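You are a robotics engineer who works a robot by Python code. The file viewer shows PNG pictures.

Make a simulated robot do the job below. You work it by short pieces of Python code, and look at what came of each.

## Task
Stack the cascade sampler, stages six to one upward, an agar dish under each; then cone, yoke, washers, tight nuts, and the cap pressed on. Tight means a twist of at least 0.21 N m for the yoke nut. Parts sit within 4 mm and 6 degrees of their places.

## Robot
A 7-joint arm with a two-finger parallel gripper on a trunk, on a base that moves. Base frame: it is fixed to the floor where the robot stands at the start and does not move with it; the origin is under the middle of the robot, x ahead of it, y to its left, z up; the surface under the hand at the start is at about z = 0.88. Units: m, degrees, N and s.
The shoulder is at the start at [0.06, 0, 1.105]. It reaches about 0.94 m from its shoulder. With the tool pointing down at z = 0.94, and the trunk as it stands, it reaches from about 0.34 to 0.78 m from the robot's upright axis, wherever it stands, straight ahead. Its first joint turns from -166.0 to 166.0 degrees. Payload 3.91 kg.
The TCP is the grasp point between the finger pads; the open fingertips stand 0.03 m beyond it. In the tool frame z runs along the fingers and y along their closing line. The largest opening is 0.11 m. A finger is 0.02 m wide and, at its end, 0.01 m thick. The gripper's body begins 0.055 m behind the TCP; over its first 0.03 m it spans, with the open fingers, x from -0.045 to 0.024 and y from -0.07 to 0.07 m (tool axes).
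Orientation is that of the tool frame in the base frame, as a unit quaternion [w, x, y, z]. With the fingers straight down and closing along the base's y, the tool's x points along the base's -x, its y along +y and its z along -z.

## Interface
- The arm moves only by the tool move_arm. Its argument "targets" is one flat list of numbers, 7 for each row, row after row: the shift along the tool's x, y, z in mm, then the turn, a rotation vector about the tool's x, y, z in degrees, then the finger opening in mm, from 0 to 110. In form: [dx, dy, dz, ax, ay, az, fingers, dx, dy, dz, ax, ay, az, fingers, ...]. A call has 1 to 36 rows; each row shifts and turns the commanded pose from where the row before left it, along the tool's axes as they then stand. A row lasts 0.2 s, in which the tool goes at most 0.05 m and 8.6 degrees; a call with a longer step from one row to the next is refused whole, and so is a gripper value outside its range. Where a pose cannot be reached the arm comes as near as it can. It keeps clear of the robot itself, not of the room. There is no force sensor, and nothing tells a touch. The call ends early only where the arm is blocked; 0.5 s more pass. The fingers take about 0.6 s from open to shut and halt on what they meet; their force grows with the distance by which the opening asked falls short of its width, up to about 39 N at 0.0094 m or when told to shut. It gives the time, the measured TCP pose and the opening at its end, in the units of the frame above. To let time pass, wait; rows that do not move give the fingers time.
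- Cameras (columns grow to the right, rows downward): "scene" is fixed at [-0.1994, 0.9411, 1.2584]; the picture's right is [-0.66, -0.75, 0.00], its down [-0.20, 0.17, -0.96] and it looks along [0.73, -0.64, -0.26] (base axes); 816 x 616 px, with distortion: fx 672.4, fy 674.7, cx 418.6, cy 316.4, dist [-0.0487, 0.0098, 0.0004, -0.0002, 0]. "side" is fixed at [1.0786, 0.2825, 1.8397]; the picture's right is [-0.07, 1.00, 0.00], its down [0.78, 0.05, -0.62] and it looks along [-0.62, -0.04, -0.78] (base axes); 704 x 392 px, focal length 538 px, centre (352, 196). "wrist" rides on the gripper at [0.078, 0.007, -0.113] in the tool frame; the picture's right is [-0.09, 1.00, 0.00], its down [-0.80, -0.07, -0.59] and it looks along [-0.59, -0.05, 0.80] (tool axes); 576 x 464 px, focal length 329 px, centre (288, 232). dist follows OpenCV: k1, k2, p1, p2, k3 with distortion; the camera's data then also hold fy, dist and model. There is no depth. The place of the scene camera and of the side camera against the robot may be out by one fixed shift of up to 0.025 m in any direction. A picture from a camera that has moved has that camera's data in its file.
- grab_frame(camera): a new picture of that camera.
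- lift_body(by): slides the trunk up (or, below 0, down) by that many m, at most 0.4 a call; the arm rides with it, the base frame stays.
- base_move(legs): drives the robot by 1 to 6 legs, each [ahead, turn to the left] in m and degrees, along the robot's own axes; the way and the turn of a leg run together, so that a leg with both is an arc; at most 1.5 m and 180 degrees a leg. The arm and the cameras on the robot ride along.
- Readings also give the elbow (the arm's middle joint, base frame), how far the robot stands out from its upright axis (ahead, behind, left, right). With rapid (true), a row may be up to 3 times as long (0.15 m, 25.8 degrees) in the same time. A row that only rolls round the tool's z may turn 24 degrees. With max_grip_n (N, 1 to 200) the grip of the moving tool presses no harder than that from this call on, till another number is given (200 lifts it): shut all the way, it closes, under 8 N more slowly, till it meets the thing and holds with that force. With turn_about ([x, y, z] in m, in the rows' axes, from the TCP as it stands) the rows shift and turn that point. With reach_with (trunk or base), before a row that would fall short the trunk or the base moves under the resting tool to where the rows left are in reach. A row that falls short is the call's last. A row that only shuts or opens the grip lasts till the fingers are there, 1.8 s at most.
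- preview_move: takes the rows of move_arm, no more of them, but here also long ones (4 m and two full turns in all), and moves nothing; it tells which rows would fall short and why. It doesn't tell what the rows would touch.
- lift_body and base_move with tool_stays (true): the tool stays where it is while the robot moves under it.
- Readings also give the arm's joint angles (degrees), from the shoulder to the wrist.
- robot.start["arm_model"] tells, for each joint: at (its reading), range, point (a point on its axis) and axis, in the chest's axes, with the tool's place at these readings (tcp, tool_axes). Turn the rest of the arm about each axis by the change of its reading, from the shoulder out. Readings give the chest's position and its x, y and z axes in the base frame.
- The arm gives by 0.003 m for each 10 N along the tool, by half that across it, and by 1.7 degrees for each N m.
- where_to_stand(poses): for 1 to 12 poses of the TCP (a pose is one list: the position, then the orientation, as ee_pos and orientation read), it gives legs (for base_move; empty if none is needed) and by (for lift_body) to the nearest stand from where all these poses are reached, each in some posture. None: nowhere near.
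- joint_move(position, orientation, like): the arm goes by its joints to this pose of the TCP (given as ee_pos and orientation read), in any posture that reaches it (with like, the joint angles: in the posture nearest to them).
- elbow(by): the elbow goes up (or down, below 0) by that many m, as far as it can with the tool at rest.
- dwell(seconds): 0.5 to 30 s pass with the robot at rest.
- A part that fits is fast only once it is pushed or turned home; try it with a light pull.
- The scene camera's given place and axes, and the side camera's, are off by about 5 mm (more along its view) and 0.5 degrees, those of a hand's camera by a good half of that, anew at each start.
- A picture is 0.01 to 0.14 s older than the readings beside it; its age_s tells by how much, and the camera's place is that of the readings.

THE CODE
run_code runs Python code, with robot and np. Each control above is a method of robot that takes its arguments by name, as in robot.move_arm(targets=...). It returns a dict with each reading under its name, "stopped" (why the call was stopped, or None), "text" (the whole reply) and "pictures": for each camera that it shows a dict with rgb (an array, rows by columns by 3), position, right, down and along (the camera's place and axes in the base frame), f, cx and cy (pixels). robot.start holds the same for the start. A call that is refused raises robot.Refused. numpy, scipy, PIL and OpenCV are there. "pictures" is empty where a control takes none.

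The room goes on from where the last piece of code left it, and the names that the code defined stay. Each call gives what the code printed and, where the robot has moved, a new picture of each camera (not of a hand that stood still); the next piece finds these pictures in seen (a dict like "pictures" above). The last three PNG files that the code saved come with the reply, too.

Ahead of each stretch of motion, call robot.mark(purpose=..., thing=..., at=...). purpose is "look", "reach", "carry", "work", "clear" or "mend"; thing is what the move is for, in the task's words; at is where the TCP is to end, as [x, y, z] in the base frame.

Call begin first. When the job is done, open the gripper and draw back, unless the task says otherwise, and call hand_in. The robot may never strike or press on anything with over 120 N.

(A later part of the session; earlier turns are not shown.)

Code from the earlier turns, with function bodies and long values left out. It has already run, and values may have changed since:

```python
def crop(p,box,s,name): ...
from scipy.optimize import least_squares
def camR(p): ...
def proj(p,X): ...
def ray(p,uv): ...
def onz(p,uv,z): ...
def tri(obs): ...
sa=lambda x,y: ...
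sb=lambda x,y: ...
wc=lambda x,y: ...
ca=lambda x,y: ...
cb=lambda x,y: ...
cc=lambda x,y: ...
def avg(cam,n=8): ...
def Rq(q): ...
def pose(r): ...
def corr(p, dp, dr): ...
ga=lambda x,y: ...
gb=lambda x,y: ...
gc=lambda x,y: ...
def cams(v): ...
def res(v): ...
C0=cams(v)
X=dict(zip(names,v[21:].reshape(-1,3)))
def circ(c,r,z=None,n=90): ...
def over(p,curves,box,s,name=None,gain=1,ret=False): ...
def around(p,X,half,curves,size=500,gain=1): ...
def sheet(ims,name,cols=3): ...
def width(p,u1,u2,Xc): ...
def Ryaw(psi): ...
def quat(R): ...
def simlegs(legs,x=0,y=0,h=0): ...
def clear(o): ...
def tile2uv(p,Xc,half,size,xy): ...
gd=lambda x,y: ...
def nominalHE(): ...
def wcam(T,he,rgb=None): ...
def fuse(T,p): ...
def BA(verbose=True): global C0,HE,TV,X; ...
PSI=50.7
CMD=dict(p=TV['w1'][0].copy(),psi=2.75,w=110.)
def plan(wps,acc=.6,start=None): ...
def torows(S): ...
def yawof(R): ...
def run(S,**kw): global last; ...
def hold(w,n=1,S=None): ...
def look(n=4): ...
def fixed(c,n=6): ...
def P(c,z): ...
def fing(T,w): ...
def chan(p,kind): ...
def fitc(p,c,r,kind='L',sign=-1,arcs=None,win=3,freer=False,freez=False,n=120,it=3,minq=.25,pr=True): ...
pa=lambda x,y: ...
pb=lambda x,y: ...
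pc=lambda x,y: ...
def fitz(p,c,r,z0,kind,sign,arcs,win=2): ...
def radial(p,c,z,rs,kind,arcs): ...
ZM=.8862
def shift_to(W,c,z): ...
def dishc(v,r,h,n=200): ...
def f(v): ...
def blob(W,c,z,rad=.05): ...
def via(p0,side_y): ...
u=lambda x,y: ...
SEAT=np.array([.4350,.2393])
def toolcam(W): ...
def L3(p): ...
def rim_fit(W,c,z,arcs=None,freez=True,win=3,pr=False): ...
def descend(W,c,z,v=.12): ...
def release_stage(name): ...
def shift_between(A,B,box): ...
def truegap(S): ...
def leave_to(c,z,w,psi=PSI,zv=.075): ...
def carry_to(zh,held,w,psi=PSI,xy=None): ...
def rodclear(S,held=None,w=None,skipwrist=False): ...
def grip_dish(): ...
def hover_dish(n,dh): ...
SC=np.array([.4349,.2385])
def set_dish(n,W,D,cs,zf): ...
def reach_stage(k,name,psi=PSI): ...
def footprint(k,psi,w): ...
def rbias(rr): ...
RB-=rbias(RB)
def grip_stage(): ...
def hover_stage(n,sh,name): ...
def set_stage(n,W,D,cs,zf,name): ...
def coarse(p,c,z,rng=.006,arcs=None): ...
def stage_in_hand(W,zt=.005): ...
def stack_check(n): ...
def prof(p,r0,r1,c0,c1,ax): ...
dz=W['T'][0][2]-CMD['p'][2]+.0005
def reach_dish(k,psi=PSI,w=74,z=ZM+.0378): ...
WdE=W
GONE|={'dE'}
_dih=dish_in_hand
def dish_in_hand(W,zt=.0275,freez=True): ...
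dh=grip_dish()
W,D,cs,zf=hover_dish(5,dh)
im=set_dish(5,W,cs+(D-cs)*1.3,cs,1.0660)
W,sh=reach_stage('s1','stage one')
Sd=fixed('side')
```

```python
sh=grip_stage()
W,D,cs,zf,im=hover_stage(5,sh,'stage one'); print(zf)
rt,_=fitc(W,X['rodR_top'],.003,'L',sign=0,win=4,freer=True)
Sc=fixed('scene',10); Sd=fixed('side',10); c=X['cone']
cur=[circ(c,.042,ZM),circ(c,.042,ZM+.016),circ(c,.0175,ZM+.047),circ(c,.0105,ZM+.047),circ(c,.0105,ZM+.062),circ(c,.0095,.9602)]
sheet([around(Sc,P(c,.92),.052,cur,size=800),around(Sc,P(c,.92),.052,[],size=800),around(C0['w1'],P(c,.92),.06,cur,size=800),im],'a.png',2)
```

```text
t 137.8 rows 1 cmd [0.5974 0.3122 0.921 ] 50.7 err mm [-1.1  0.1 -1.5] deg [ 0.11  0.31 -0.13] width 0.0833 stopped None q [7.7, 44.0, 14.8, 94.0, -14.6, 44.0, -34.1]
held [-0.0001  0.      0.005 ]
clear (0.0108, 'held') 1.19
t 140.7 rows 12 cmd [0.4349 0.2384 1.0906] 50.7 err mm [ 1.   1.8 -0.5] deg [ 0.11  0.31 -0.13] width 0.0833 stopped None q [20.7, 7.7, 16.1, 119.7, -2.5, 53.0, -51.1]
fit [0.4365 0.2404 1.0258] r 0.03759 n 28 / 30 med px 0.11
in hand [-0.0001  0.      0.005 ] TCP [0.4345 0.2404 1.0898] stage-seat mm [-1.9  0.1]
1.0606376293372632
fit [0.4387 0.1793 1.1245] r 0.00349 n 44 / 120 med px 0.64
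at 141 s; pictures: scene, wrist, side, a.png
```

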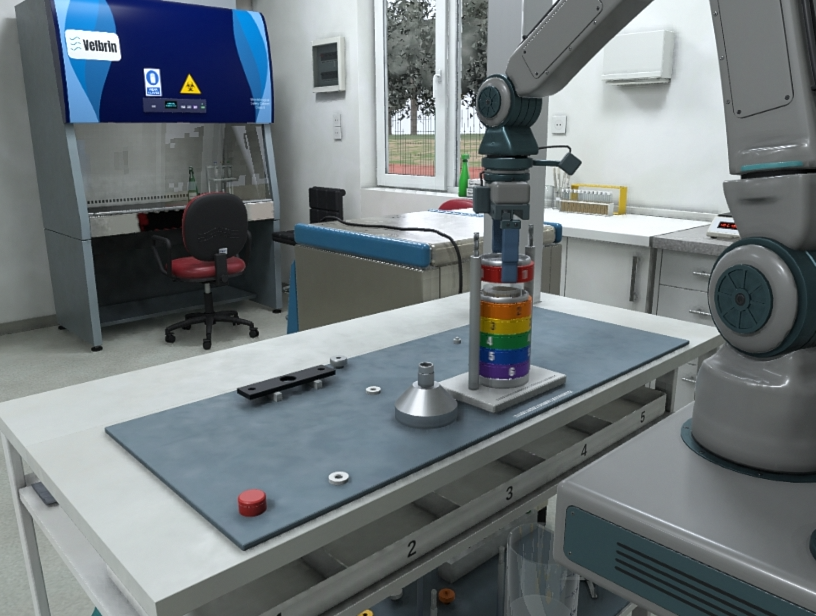

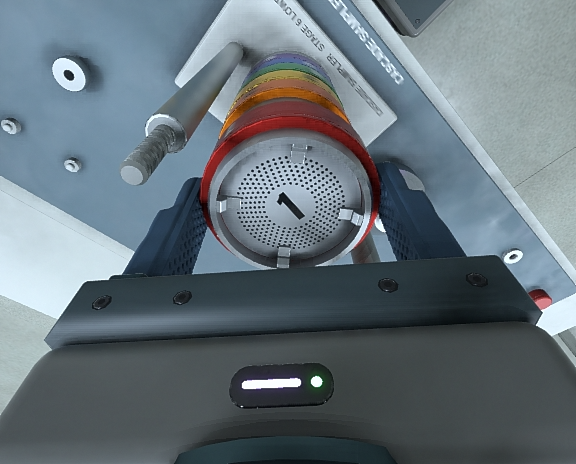

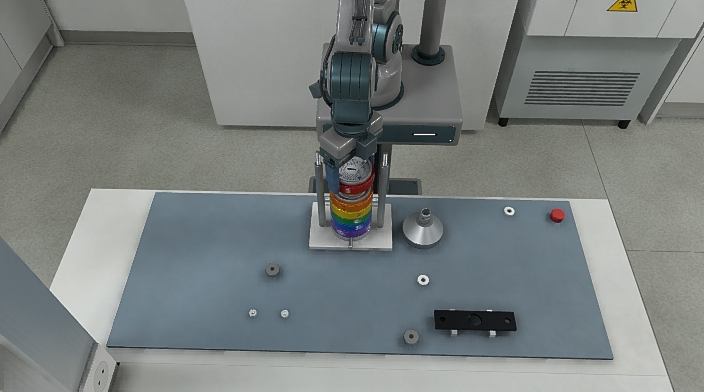

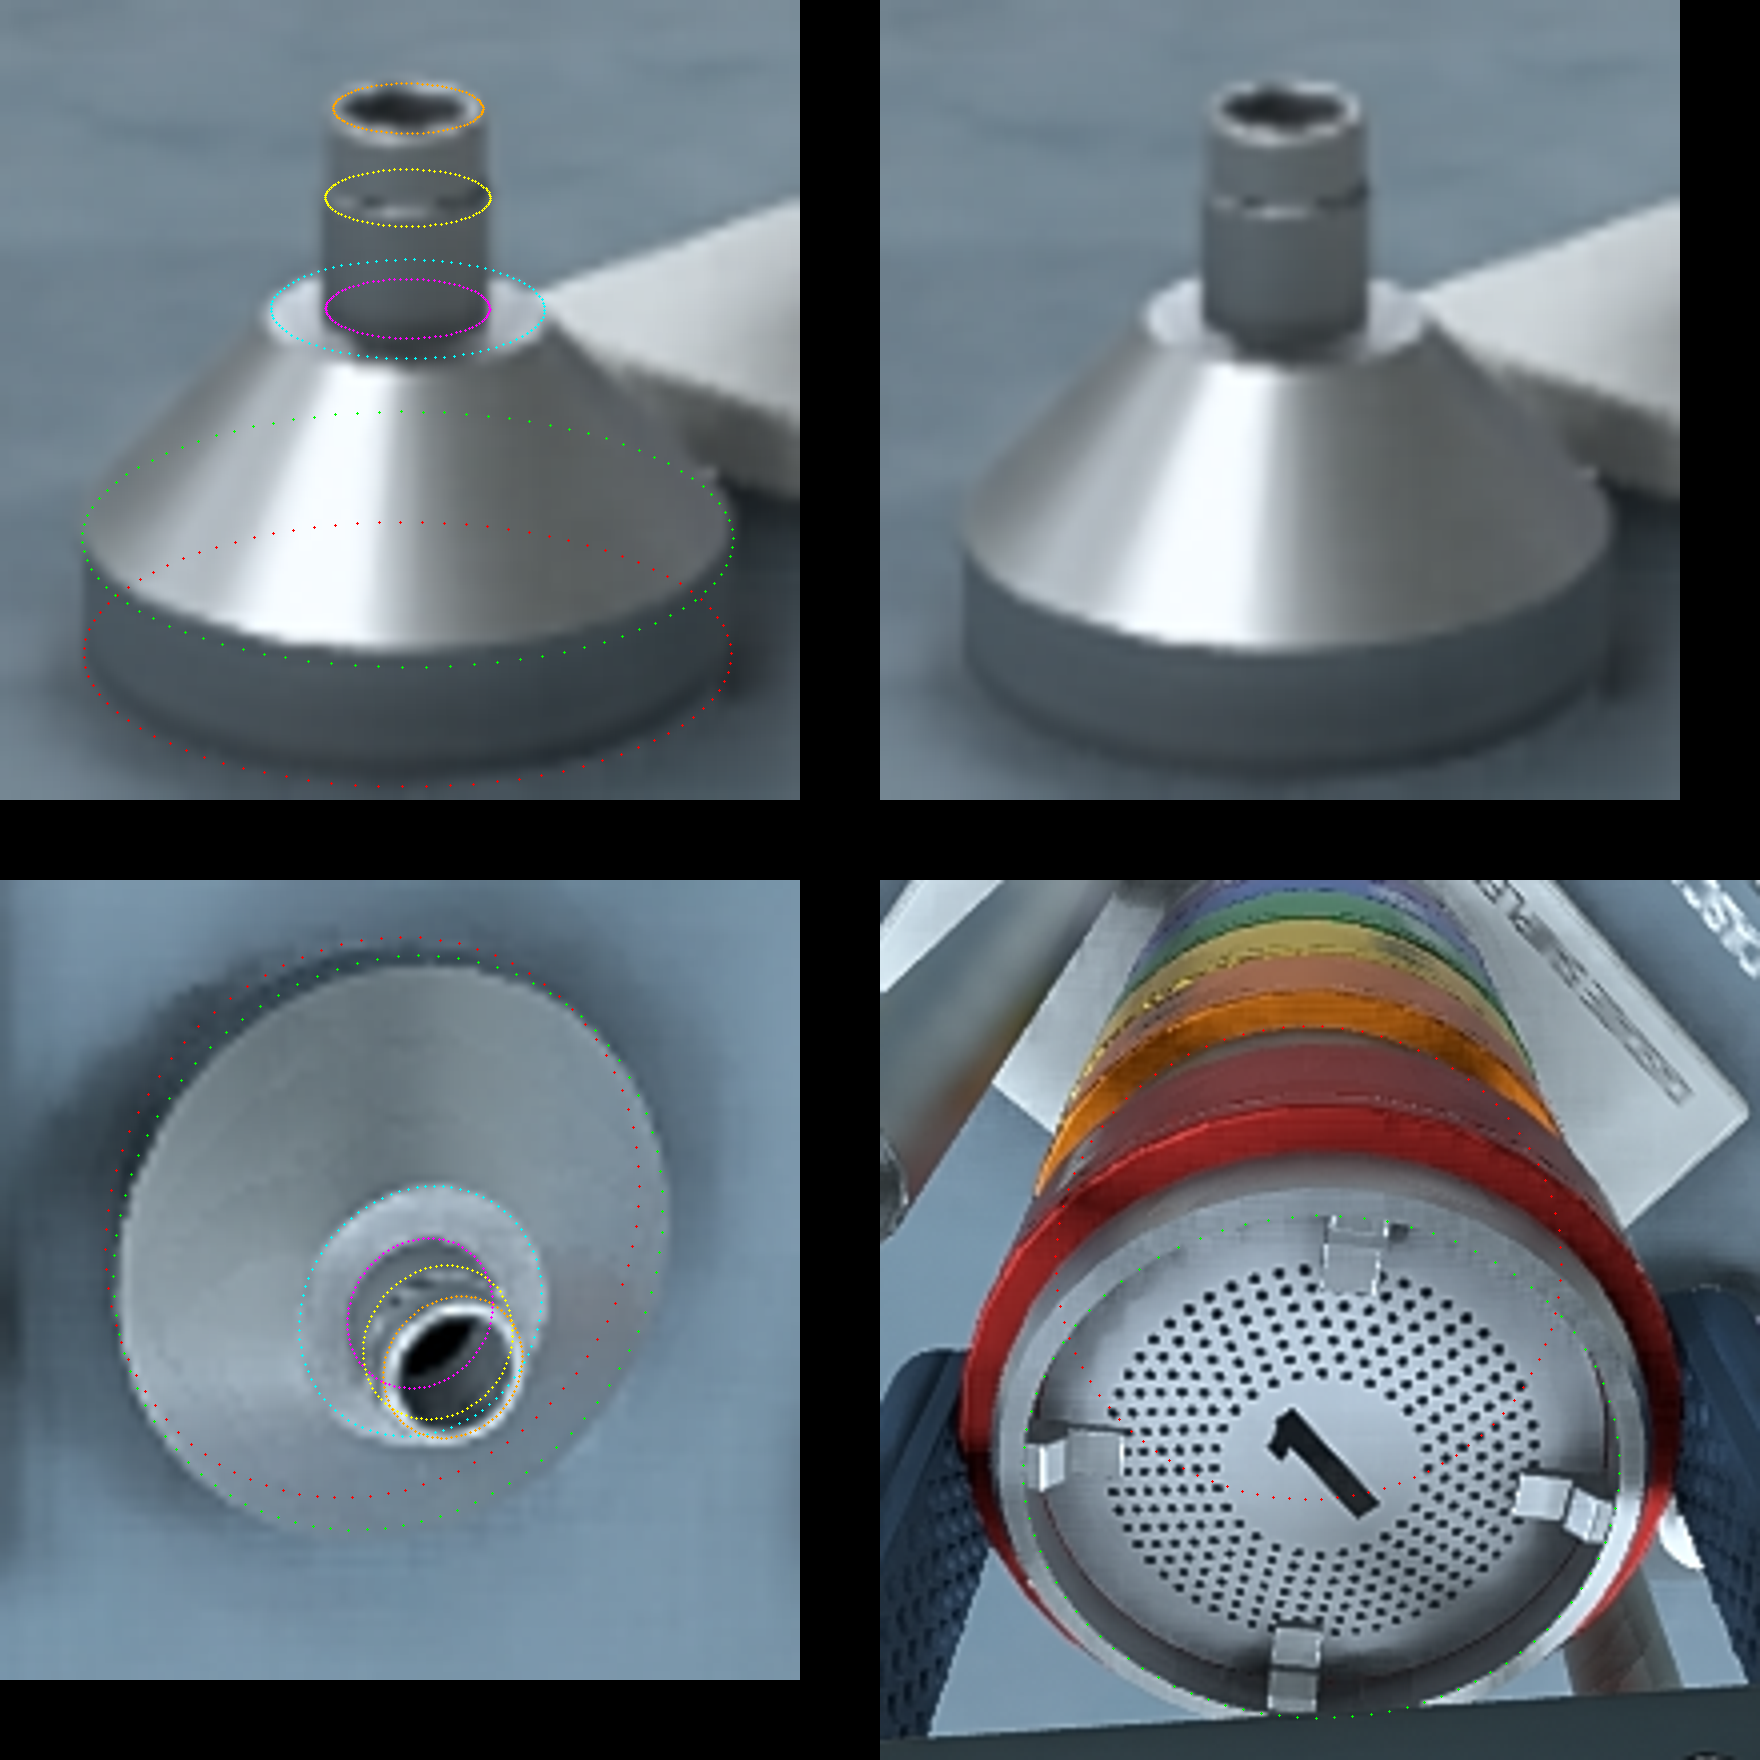

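```python
zr=set_stage(5,W,D,D+np.array([.0016,-.0003,0]),zf+.0002,'stage one'); GONE|={'s1'}
cc_,_=fitc(C0['w1'],P(X['cone'],ZM+.017),.042,'L',sign=-1,win=2,arcs=[(150,330)]); ct,_=fitc(C0['w1'],X['cone'],.008,'L',sign=1,win=2,freer=True)
X['cone'][:2]=(cc_[:2]+ct[:2]+X['cone'][:2])/3; print(X['cone'])
S=leave_to(X['cone'],.9650,50); print(S.round(3)); assert 'every row' in robot.preview_move(targets=torows(S))['text']
robot.mark(purpose="reach",thing="cone",at=L3(P(X['cone'],.9645)))
run(S)
W=look(5); q=toolcam(W)
ct,r_=fitc(q,[0,0,-.0045],.008,'L',sign=1,win=4,freer=True); cb_,_=fitc(q,[0,0,-.0615],.042,'L',sign=0,win=4,arcs=[(120,240)])
over(q,[circ(ct,r_),circ(cb_,.042)],(190,70,390,270),4,'b.png')
sheet(stack_check(6),'a.png',2)
```

```text
t 141.9 rows 4 cmd [0.4358 0.2382 1.0606] 50.7 err mm [ 0.6  1.3 -0.3] deg [ 0.11  0.31 -0.13] width 0.0833 stopped None q [20.2, 10.6, 15.8, 121.9, -3.7, 48.2, -50.0]
seated: in hand [-0.     0.     0.005] dz -0.0005349351353096665
t 142.4 rows 1 cmd [0.4358 0.2382 1.0606] 50.7 err mm [ 0.7  1.4 -0.4] deg [ 0.11  0.31 -0.13] width 0.0961 stopped None q [20.2, 10.6, 15.8, 121.9, -3.7, 48.2, -50.0]
after release [0.0001 0.     0.0049] rim z by command 1.0557630361199049 by reading 1.0551265146957693
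fit [0.4335 0.3891 0.9032] r 0.04200 n 60 / 61 med px 0.10
fit [0.4331 0.3891 0.9602] r 0.00772 n 120 / 120 med px 0.02
[0.4329 0.389  0.9602]
clear (0.0162, 'body') 1.18
[[ 0.436  0.238  1.071 50.7   96.   ]
 [ 0.436  0.238  1.103 50.7   96.   ]
 [ 0.436  0.238  1.149 50.7   95.983]
 [ 0.435  0.265  1.179 50.7   91.127]
 [ 0.434  0.311  1.18  50.7   82.958]
 [ 0.433  0.353  1.167 50.7   73.01 ]
 [ 0.433  0.376  1.129 50.7   62.317]
 [ 0.433  0.384  1.084 50.7   54.286]
 [ 0.432  0.388  1.039 50.7   50.204]
 [ 0.432  0.388  0.998 50.7   50.   ]
 [ 0.432  0.388  0.975 50.7   50.   ]
 [ 0.432  0.388  0.965 50.7   50.   ]]
t 145.2 rows 12 cmd [0.4324 0.3885 0.965 ] 50.7 err mm [-0.9 -0.3 -0.3] deg [-0.15  0.31 -0.13] width 0.0501 stopped None q [3.4, 24.4, 22.8, 123.8, -16.5, 34.9, -16.6]
fit [ 0.0003 -0.0011 -0.0045] r 0.00802 n 120 / 120 med px 0.11
fit [ 0.0013 -0.0013 -0.0615] r 0.04200 n 41 / 41 med px 0.11
rim by scene [0.4336 0.2381 1.0553] expected 1.0550000000000002
at 145 s; pictures: scene, wrist, side, b.png, a.png
```

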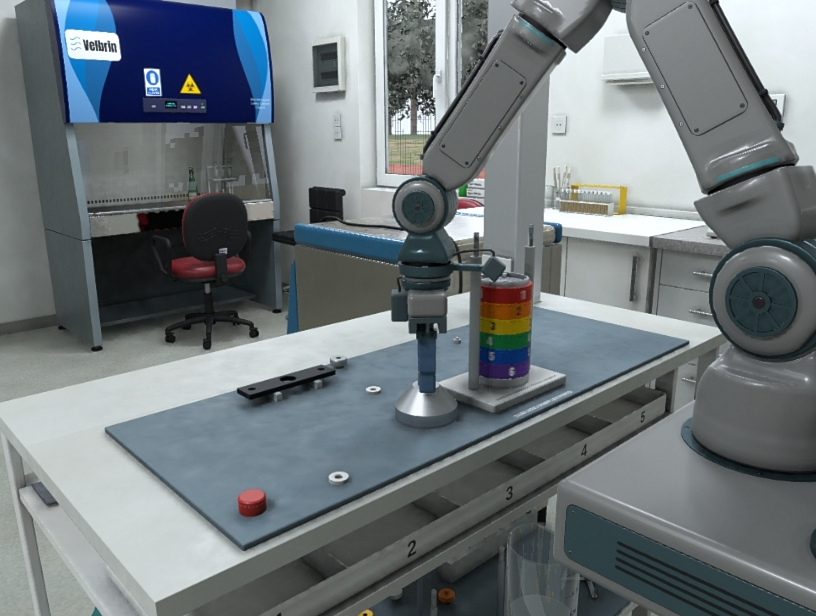

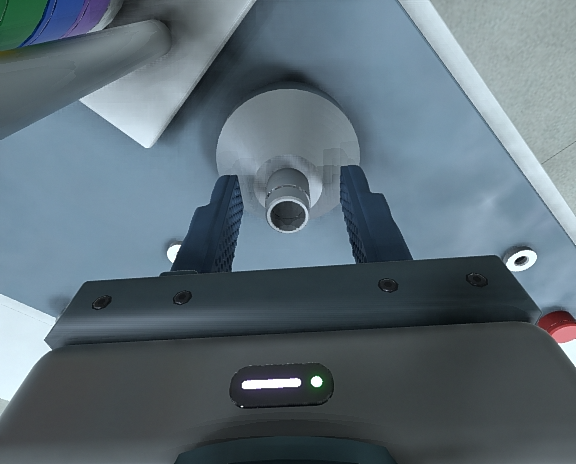

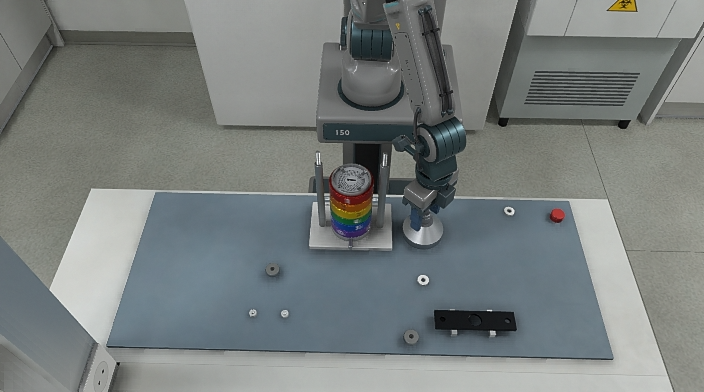

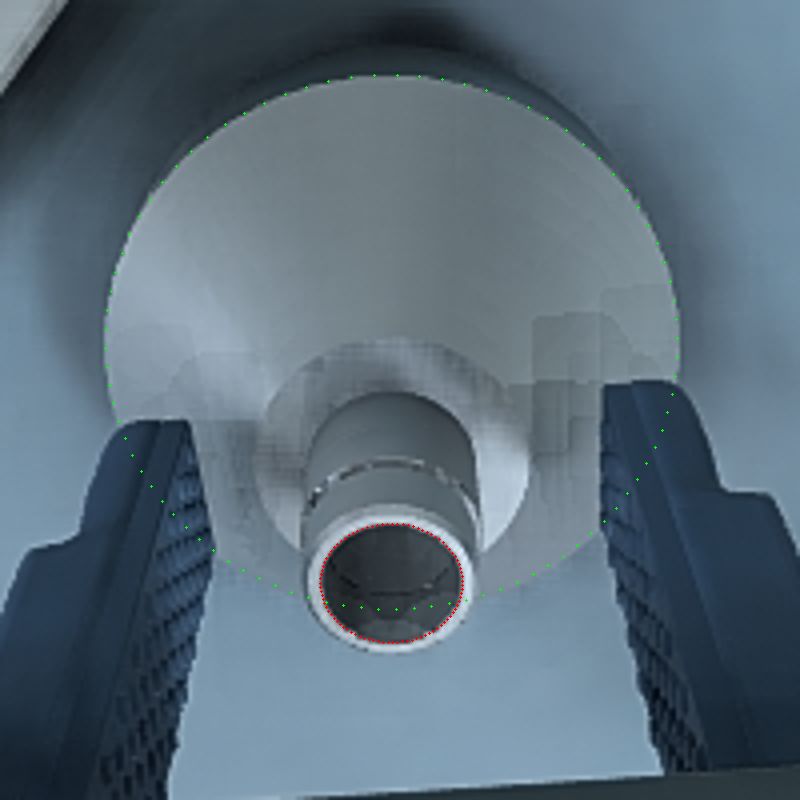

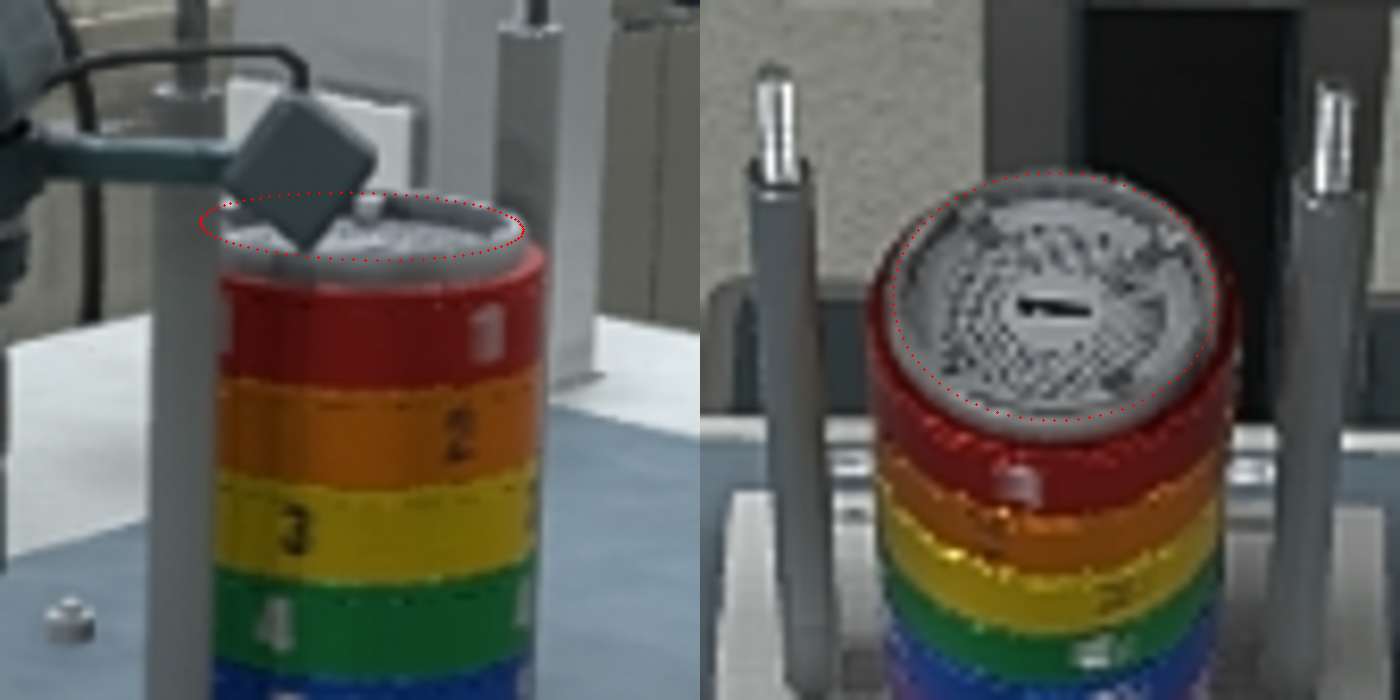

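```python
def cone_in_hand(W):
    q=toolcam(W)
    ct,_=fitc(q,[0,0,-.0045],.008,'L',sign=1,win=4,arcs=[(290,70),(110,250)],pr=False)
    cb_,_=fitc(q,[0,0,-.0615],.042,'L',sign=0,win=4,arcs=[(105,255)],pr=False)
    cz,_=fitc(q,cb_,.042,'L',sign=0,win=1.5,arcs=[(100,260)],freez=True,pr=False)
    R=Ryaw(0).T; return R@ct,R@cb_,R@cz
print(cone_in_hand(W))
run(hold(0),max_grip_n=30); assert .018<last['width']<.023
W=look(4); ch=cone_in_hand(W); print(ch)
p0=CMD['p'].copy(); off=(Ryaw(PSI)@ch[0])[:2]; s=SC+[.0005,0]-off; zf=1.0557-.0075+.0783
S=plan([dict(p=P(p0,1.228),r=.05),dict(p=P(s,1.228),r=.035),dict(p=P(s,zf+.055),r=.01),dict(p=P(s,zf+.03),v=.12)])
cl=rodclear(S,(.042,.03,.079),.021); print(cl); assert cl[0]>.008
robot.mark(purpose="carry",thing="cone",at=L3(P(SEAT,zf)))
run(S); W=look(6); ch=cone_in_hand(W); print(ch,W['T'][0])
dz=W['T'][0][2]-CMD['p'][2]+.0005
cs,_=fitc(W,P(SEAT,1.0557+dz-.0075),RB,'S',sign=1,win=3,arcs=[(185,275)])
D=W['T'][0]+W['T'][1]@ch[2]; print('cone-seat',(D-cs)[:2]*1000,(W['T'][0]+W['T'][1]@ch[0]-cs)[:2]*1000)
over(W,[circ(cs,RB),circ(D,.042),circ(X['rodR_top'],.003),circ(X['rodR_sh'],.007)],(150,40,400,250),5.5,'a.png')
```

```text
(array([-0.0003, -0.0011,  0.0045]), array([-0.0013, -0.0013,  0.0615]), array([-0.001 , -0.0012,  0.0603]))
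t 146.6 rows 1 cmd [0.4324 0.3885 0.965 ] 50.7 err mm [-0.8 -0.7  0.2] deg [ 0.15 -0.05 -0.13] width 0.0211 stopped None q [3.8, 24.3, 23.0, 124.0, -16.3, 34.6, -17.0]
(array([-0.0004,  0.0002,  0.0045]), array([-0.0012, -0.0001,  0.0615]), array([-0.001 , -0.0001,  0.0606]))
(0.0055, 'held', array([ 0.435,  0.25 ,  1.21 , 50.7  ,  0.   ]))
Traceback (most recent call last):
  File "code54", line 13, in <module>
    cl=rodclear(S,(.042,.03,.079),.021); print(cl); assert cl[0]>.008
                                                           ^^^^^^^^^^
AssertionError
at 147 s; pictures: scene, wrist, side
```

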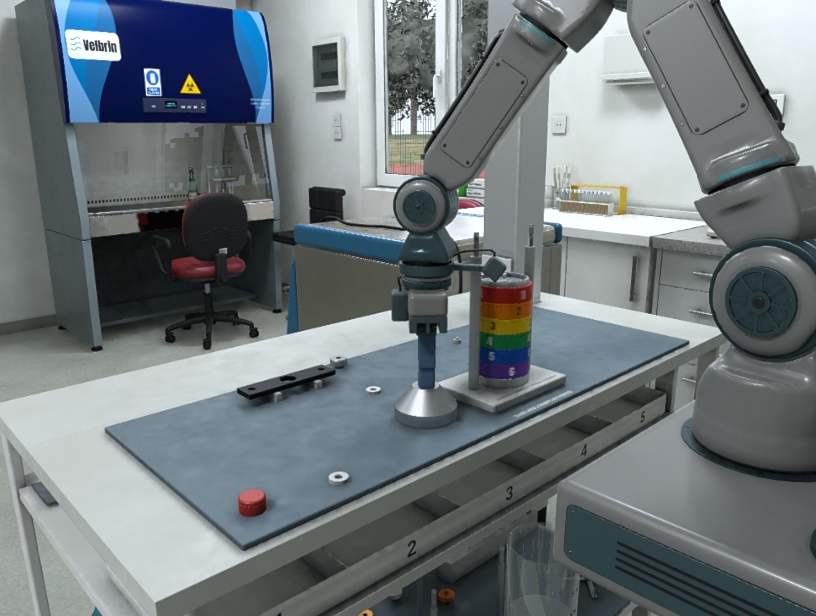

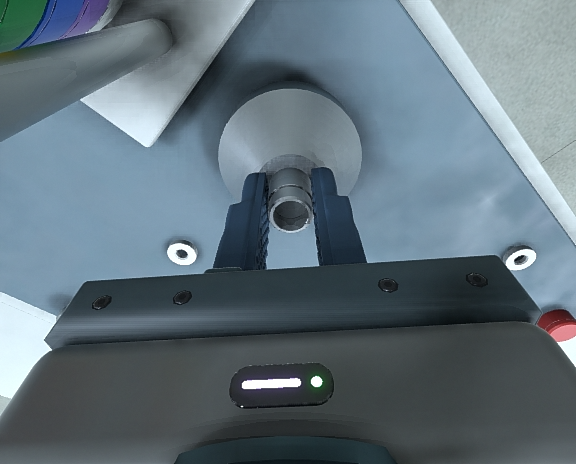

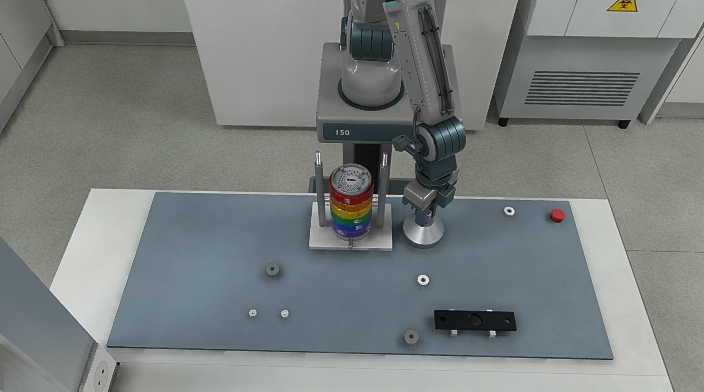

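```python
s=SC+[.0005,0]-(Ryaw(PSI)@ch[2])[:2]
S=plan([dict(p=P(p0,1.242),r=.05),dict(p=P(s,1.242),r=.035),dict(p=P(s,zf+.055),r=.01),dict(p=P(s,zf+.03),v=.12)])
cl=rodclear(S,(.042,.03,.079),.021); print(cl); assert cl[0]>.008
robot.mark(purpose="carry",thing="cone",at=L3(P(SEAT,zf)))
run(S); W=look(6); ch=cone_in_hand(W); print(ch,W['T'][0])
dz=W['T'][0][2]-CMD['p'][2]+.0005
cs,_=fitc(W,P(SEAT,1.0557+dz-.0075),RB,'S',sign=1,win=3,arcs=[(185,275)])
D=W['T'][0]+W['T'][1]@ch[2]; print('cone-seat',(D-cs)[:2]*1000,(W['T'][0]+W['T'][1]@ch[0]-cs)[:2]*1000)
over(W,[circ(cs,RB),circ(D,.042),circ(X['rodR_top'],.003),circ(X['rodR_sh'],.007)],(150,40,400,250),5.5,'a.png')
```

```text
(0.0101, 'held', array([ 0.435,  0.238,  1.157, 50.7  ,  0.   ]))
t 149.6 rows 13 cmd [0.4347 0.2377 1.1565] 50.7 err mm [0.2 1.1 1. ] deg [ 0.05 -0.1  -0.13] width 0.0211 stopped None q [20.6, 2.9, 15.3, 113.6, -0.8, 63.4, -52.7]
(array([-0.0004,  0.0002,  0.0045]), array([-0.0012, -0.0001,  0.0615]), array([-0.0011, -0.0001,  0.0607])) [0.4338 0.2385 1.156 ]
fit [0.4358 0.2392 1.0482] r 0.03759 n 25 / 30 med px 0.19
cone-seat [-1.0771  0.0971] [-1.8072 -0.2625]
at 150 s; pictures: scene, wrist, side, a.png
```

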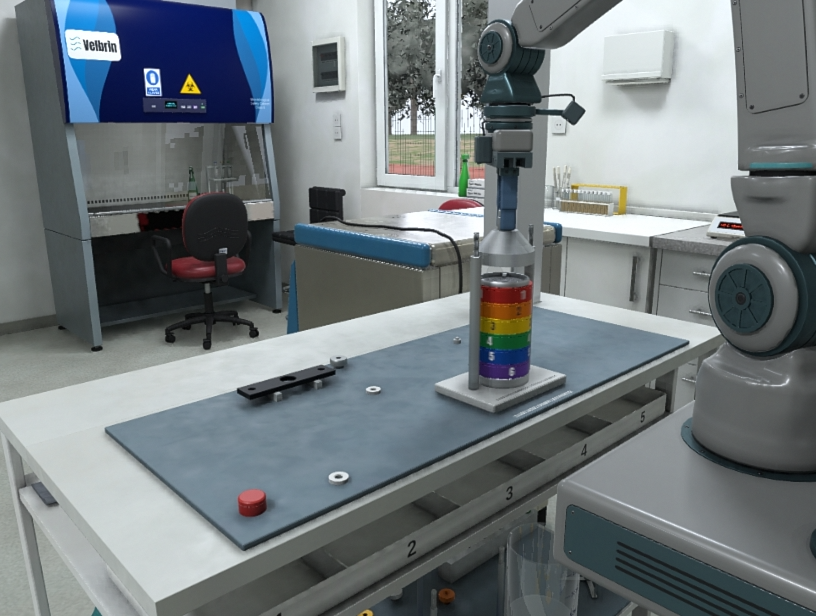

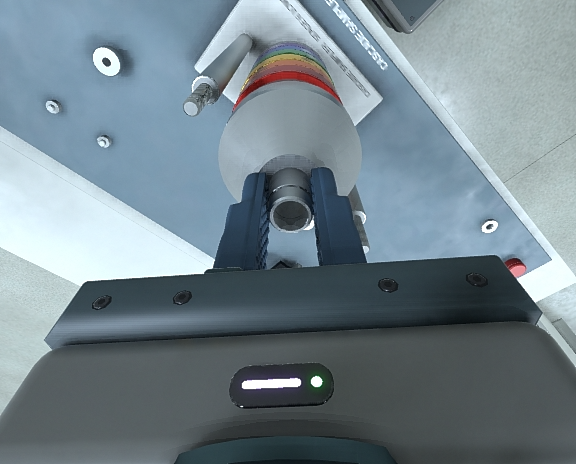

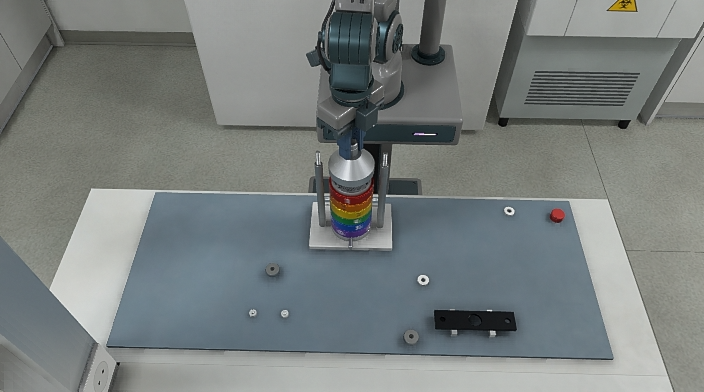

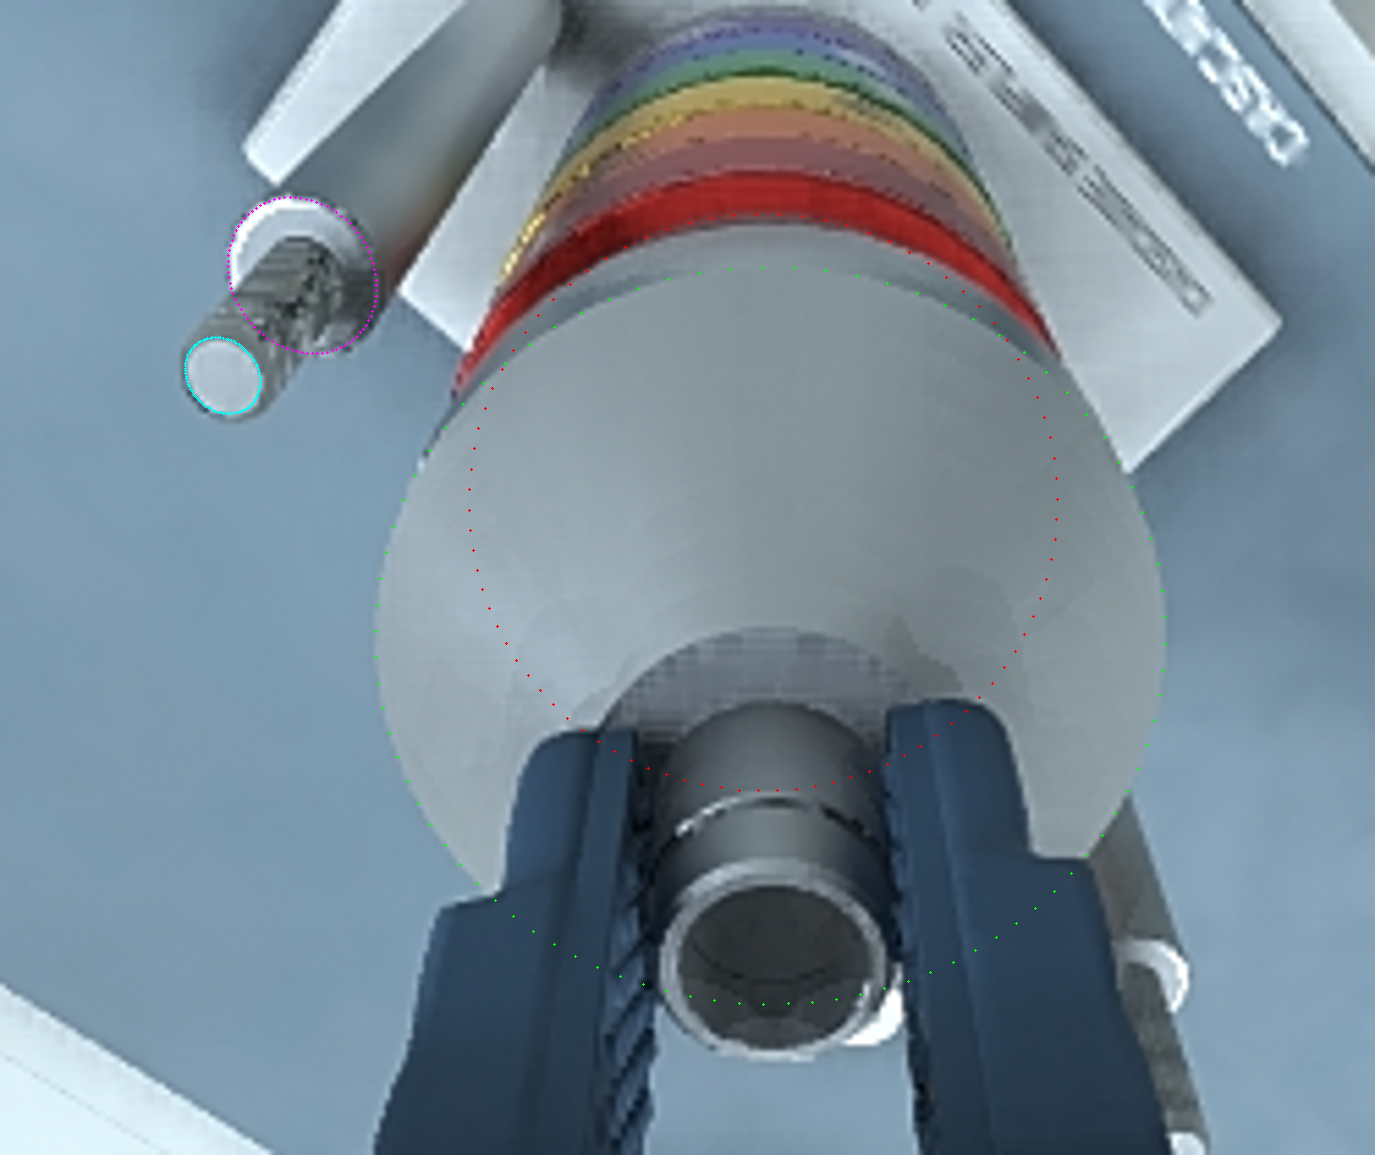

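```python
tgt=CMD['p']+[.0007,0,0]; tgt[2]=1.1260
run(plan([dict(p=P(tgt,tgt[2]+.013),v=.07,r=.004),dict(p=tgt,v=.03)]))
W=look(4); ch=cone_in_hand(W); print(ch,W['T'][0]); assert W['T'][0][2]-CMD['p'][2]<.003
robot.mark(purpose="clear",thing="cone",at=L3(CMD['p']))
run(hold(45)); W=look(5); ch=cone_in_hand(W); print(ch,W['T'][0]+W['T'][1]@ch[0],W['T'][0]+W['T'][1]@ch[2]); Wcone=W
Sc=fixed('scene'); sheet([around(Sc,P(SEAT,1.08),.075,[circ(SEAT,.042,1.0475),circ(SEAT,.018,1.0935)],size=800),over(WdE,[X['yokeR'],X['yokeC']],(0,110,260,290),3.2,gain=1.8,ret=True)],'a.png',2)
over(WdE,[],(0,115,150,245),8,'b.png',gain=2)
```

```text
t 150.7 rows 4 cmd [0.4354 0.2377 1.126 ] 50.7 err mm [-1.3  0.2  2.1] deg [ 0.15 -0.05 -0.13] width 0.0211 stopped None q [20.3, 4.9, 15.2, 116.5, -1.5, 58.7, -52.2]
(array([-0.0004,  0.0002,  0.0045]), array([-0.0001,  0.0001,  0.0615]), array([-0.0005, -0.0001,  0.0641])) [0.4336 0.2386 1.1269]
t 151.2 rows 1 cmd [0.4354 0.2377 1.126 ] 50.7 err mm [ 0.4  0.7 -1.5] deg [ 0.    0.   -0.29] width 0.0453 stopped None q [20.3, 5.0, 15.2, 116.6, -1.5, 58.6, -52.1]
(array([-0.0012, -0.    ,  0.0045]), array([0.002 , 0.0007, 0.0615]), array([0.0002, 0.    , 0.0701])) [0.4354 0.2397 1.1206] [0.4344 0.2386 1.0551]
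at 151 s; pictures: scene, wrist, side, a.png, b.png
```

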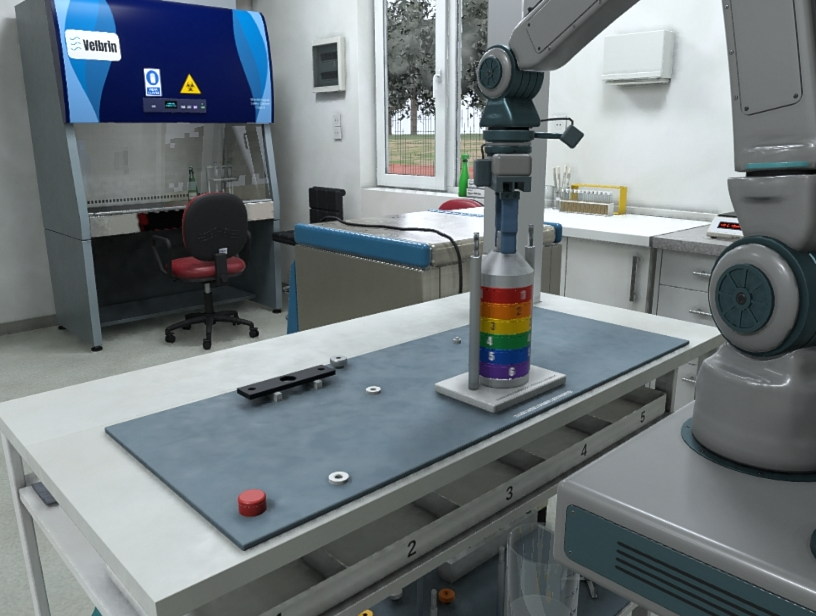

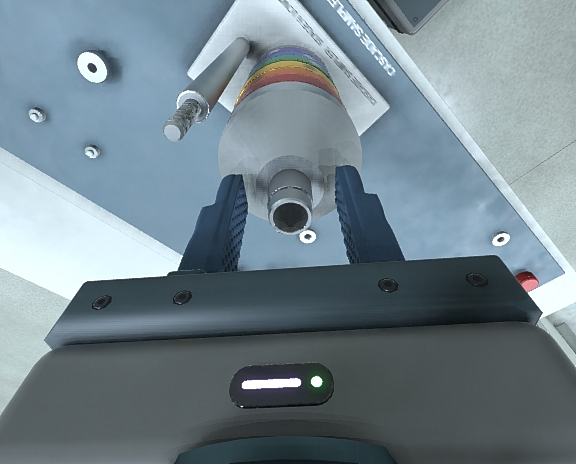

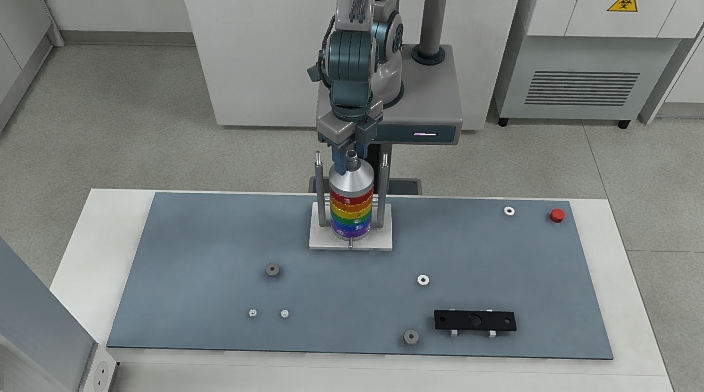

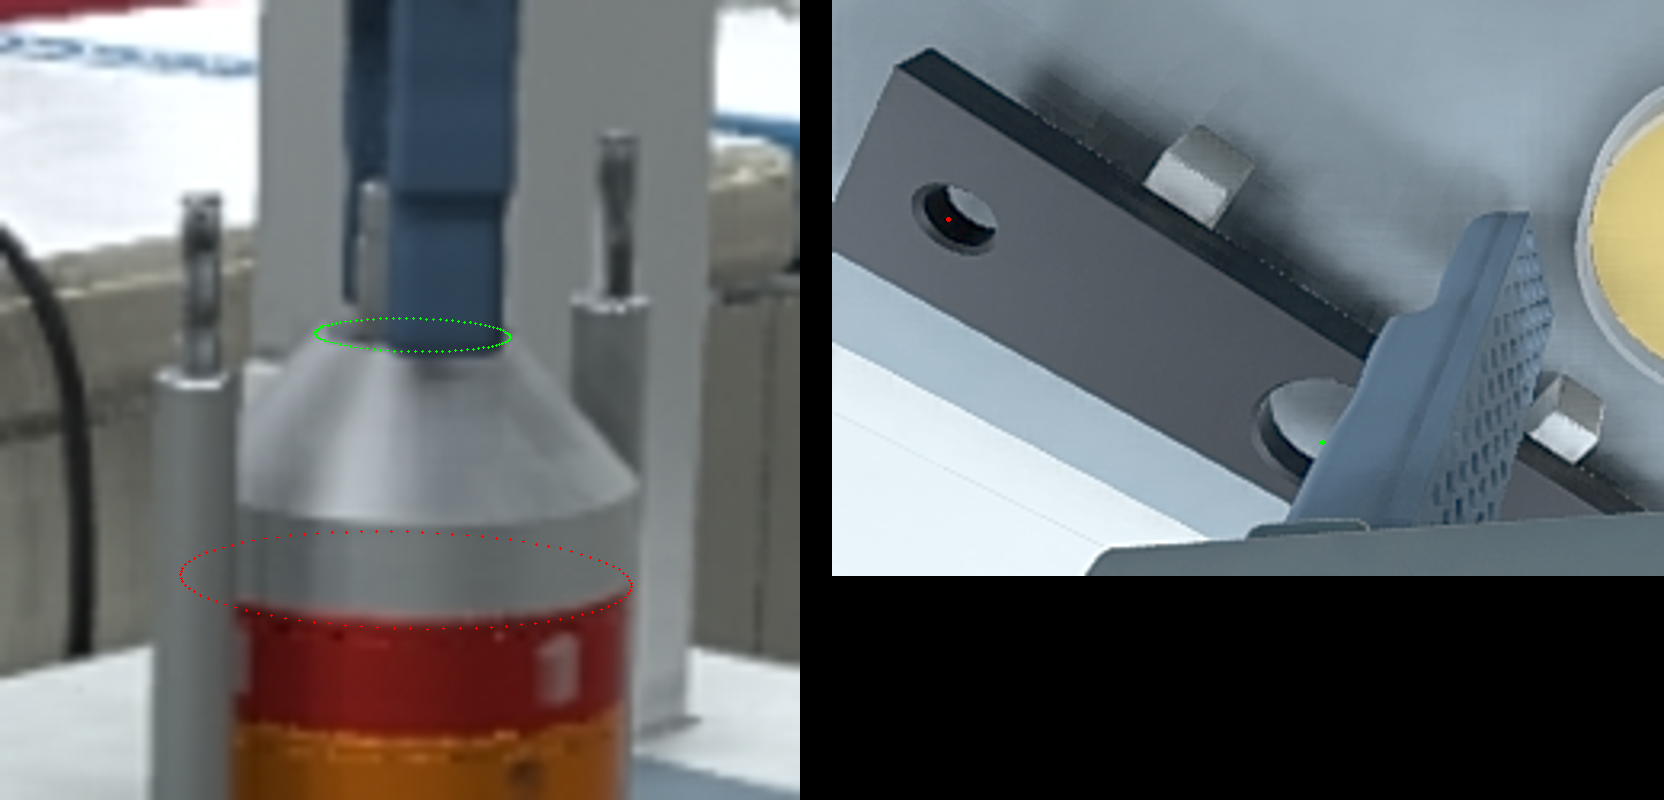

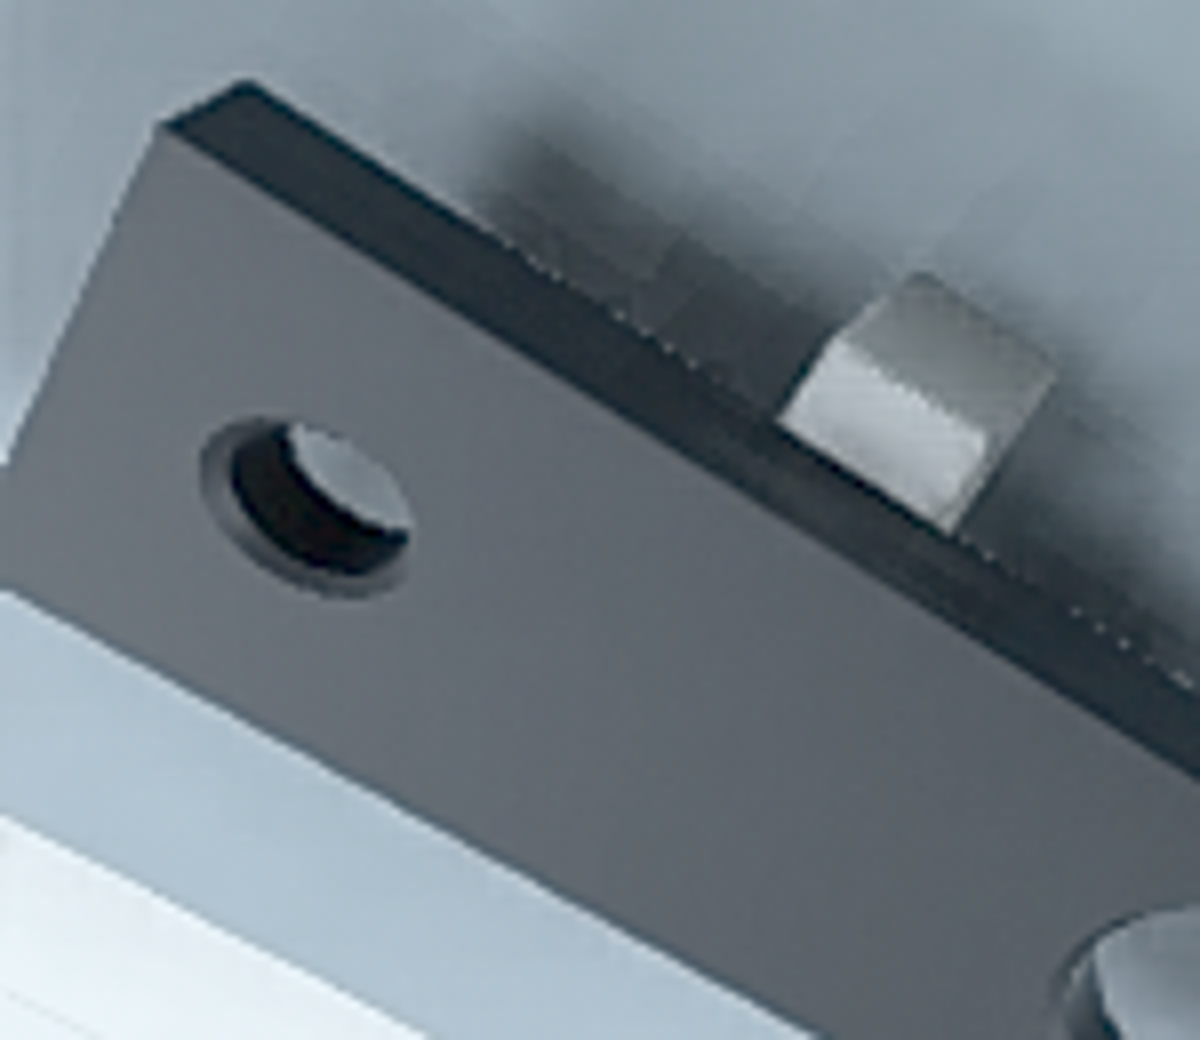

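```python
u=lambda x,y:np.array([x/8,115+y/8]); zy=.9066
a=onz(WdE,u(163,125),zy); b=onz(WdE,u(1200,782),zy); c=onz(WdE,u(0,588),zy); d=onz(WdE,u(815,1040),zy)
ax=(b-a)/np.linalg.norm(b-a); print('dir',np.degrees(np.arctan2(ax[1],ax[0])),np.degrees(np.arctan2((d-c)[1],(d-c)[0])),'width',np.cross(ax,c-a)[2],np.cross(ax,d-a)[2])
zs=np.arange(.894,.903,.0002); print('bottom z',zs[np.argmin([np.linalg.norm(proj(WdE,P(a,z))[0]-u(245,80)) for z in zs])])
h=[onz(WdE,u(*p),zy) for p in [(200,460),(270,416),(350,440),(414,520),(400,580),(340,598),(250,550)]]; h=np.array(h)
s=least_squares(lambda v:np.linalg.norm(h[:,:2]-v[:2],axis=1)-v[2],[*X['yokeR'][:2],.005]); print('hole outer',s.x)
h=np.array([onz(WdE,u(*p),zy-.001) for p in [(229,470),(255,428),(408,540),(360,575),(280,540)]])
s=least_squares(lambda v:np.linalg.norm(h[:,:2]-v[:2],axis=1)-v[2],[*X['yokeR'][:2],.005]); print('hole inner',s.x)
print(X['yokeR'],X['yokeC'],X['yokeL'])
dr=X['rodL_top']-X['rodR_top']; PY=np.degrees(np.arctan2(dr[1],dr[0])); print(PY)
YC=(X['yokeR']+X['yokeL'])/2
S=leave_to(YC,.9305,58,PY); print(robot.preview_move(targets=torows(S))['text']); print(S.round(3))
```

```text
dir 92.6983143006612 92.6548822126236 width -0.03554137223641369 -0.035578967996535406
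bottom z 0.8997999999999994
hole outer [0.6353 0.4231 0.0057]
hole inner [0.6352 0.4231 0.0048]
[0.6363 0.4223 0.9066] [0.6339 0.4821 0.9066] [0.631  0.5421 0.9067]
92.65032976251656
clear (0.016, 'finger') 1.18
every row is in reach
[[ 0.435  0.238  1.138 50.7   45.   ]
 [ 0.441  0.244  1.171 50.7   45.411]
 [ 0.469  0.279  1.18  50.7   47.657]
 [ 0.499  0.316  1.177 51.426 49.969]
 [ 0.527  0.351  1.163 55.608 51.945]
 [ 0.551  0.381  1.137 63.042 53.412]
 [ 0.574  0.408  1.11  71.125 54.665]
 [ 0.596  0.436  1.082 79.208 55.917]
 [ 0.618  0.463  1.052 87.147 57.147]
 [ 0.632  0.48   1.011 92.211 57.932]
 [ 0.633  0.482  0.966 92.65  58.   ]
 [ 0.633  0.482  0.941 92.65  58.   ]
 [ 0.633  0.482  0.93  92.65  58.   ]]
at 151 s; pictures: scene, wrist, side
```

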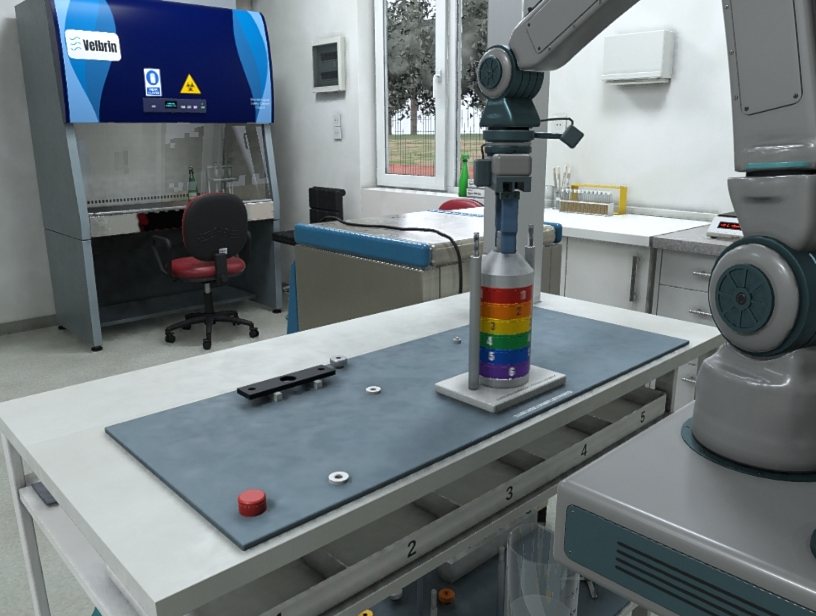

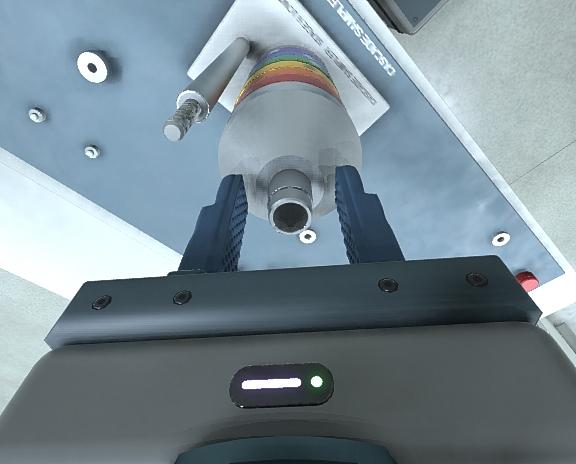

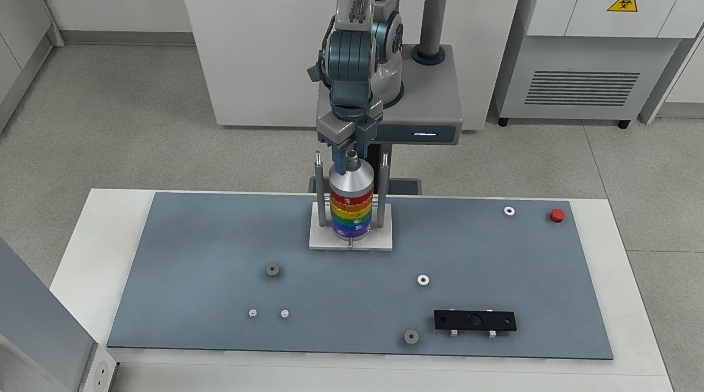

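```python
S=leave_to(YC+[-.0004,.0004,0],.9312,58,PY)
robot.mark(purpose="reach",thing="yoke",at=L3(P(YC,.9305)))
run(S)
W=look(6); q=toolcam(W); zt=W['T'][0][2]-zy; print(W['T'][0],zt)
over(q,[circ([0,0,-.024],.012),circ([-.06,0,-.024],.0057),circ([.06,0,-.024],.0057)],(190,10,390,280),5,'a.png',gain=2)
```

```text
clear (0.016, 'finger') 1.18
t 154.3 rows 13 cmd [0.6327 0.4821 0.9312] 92.7 err mm [-0.   0.2 -0.9] deg [-0.08 -0.25  0.03] width 0.0581 stopped None q [-3.7, 54.1, 25.4, 74.8, -24.8, 56.3, -56.6]
[0.6322 0.4822 0.9299] 0.023334895902614505
at 154 s; pictures: scene, wrist, side, a.png
```

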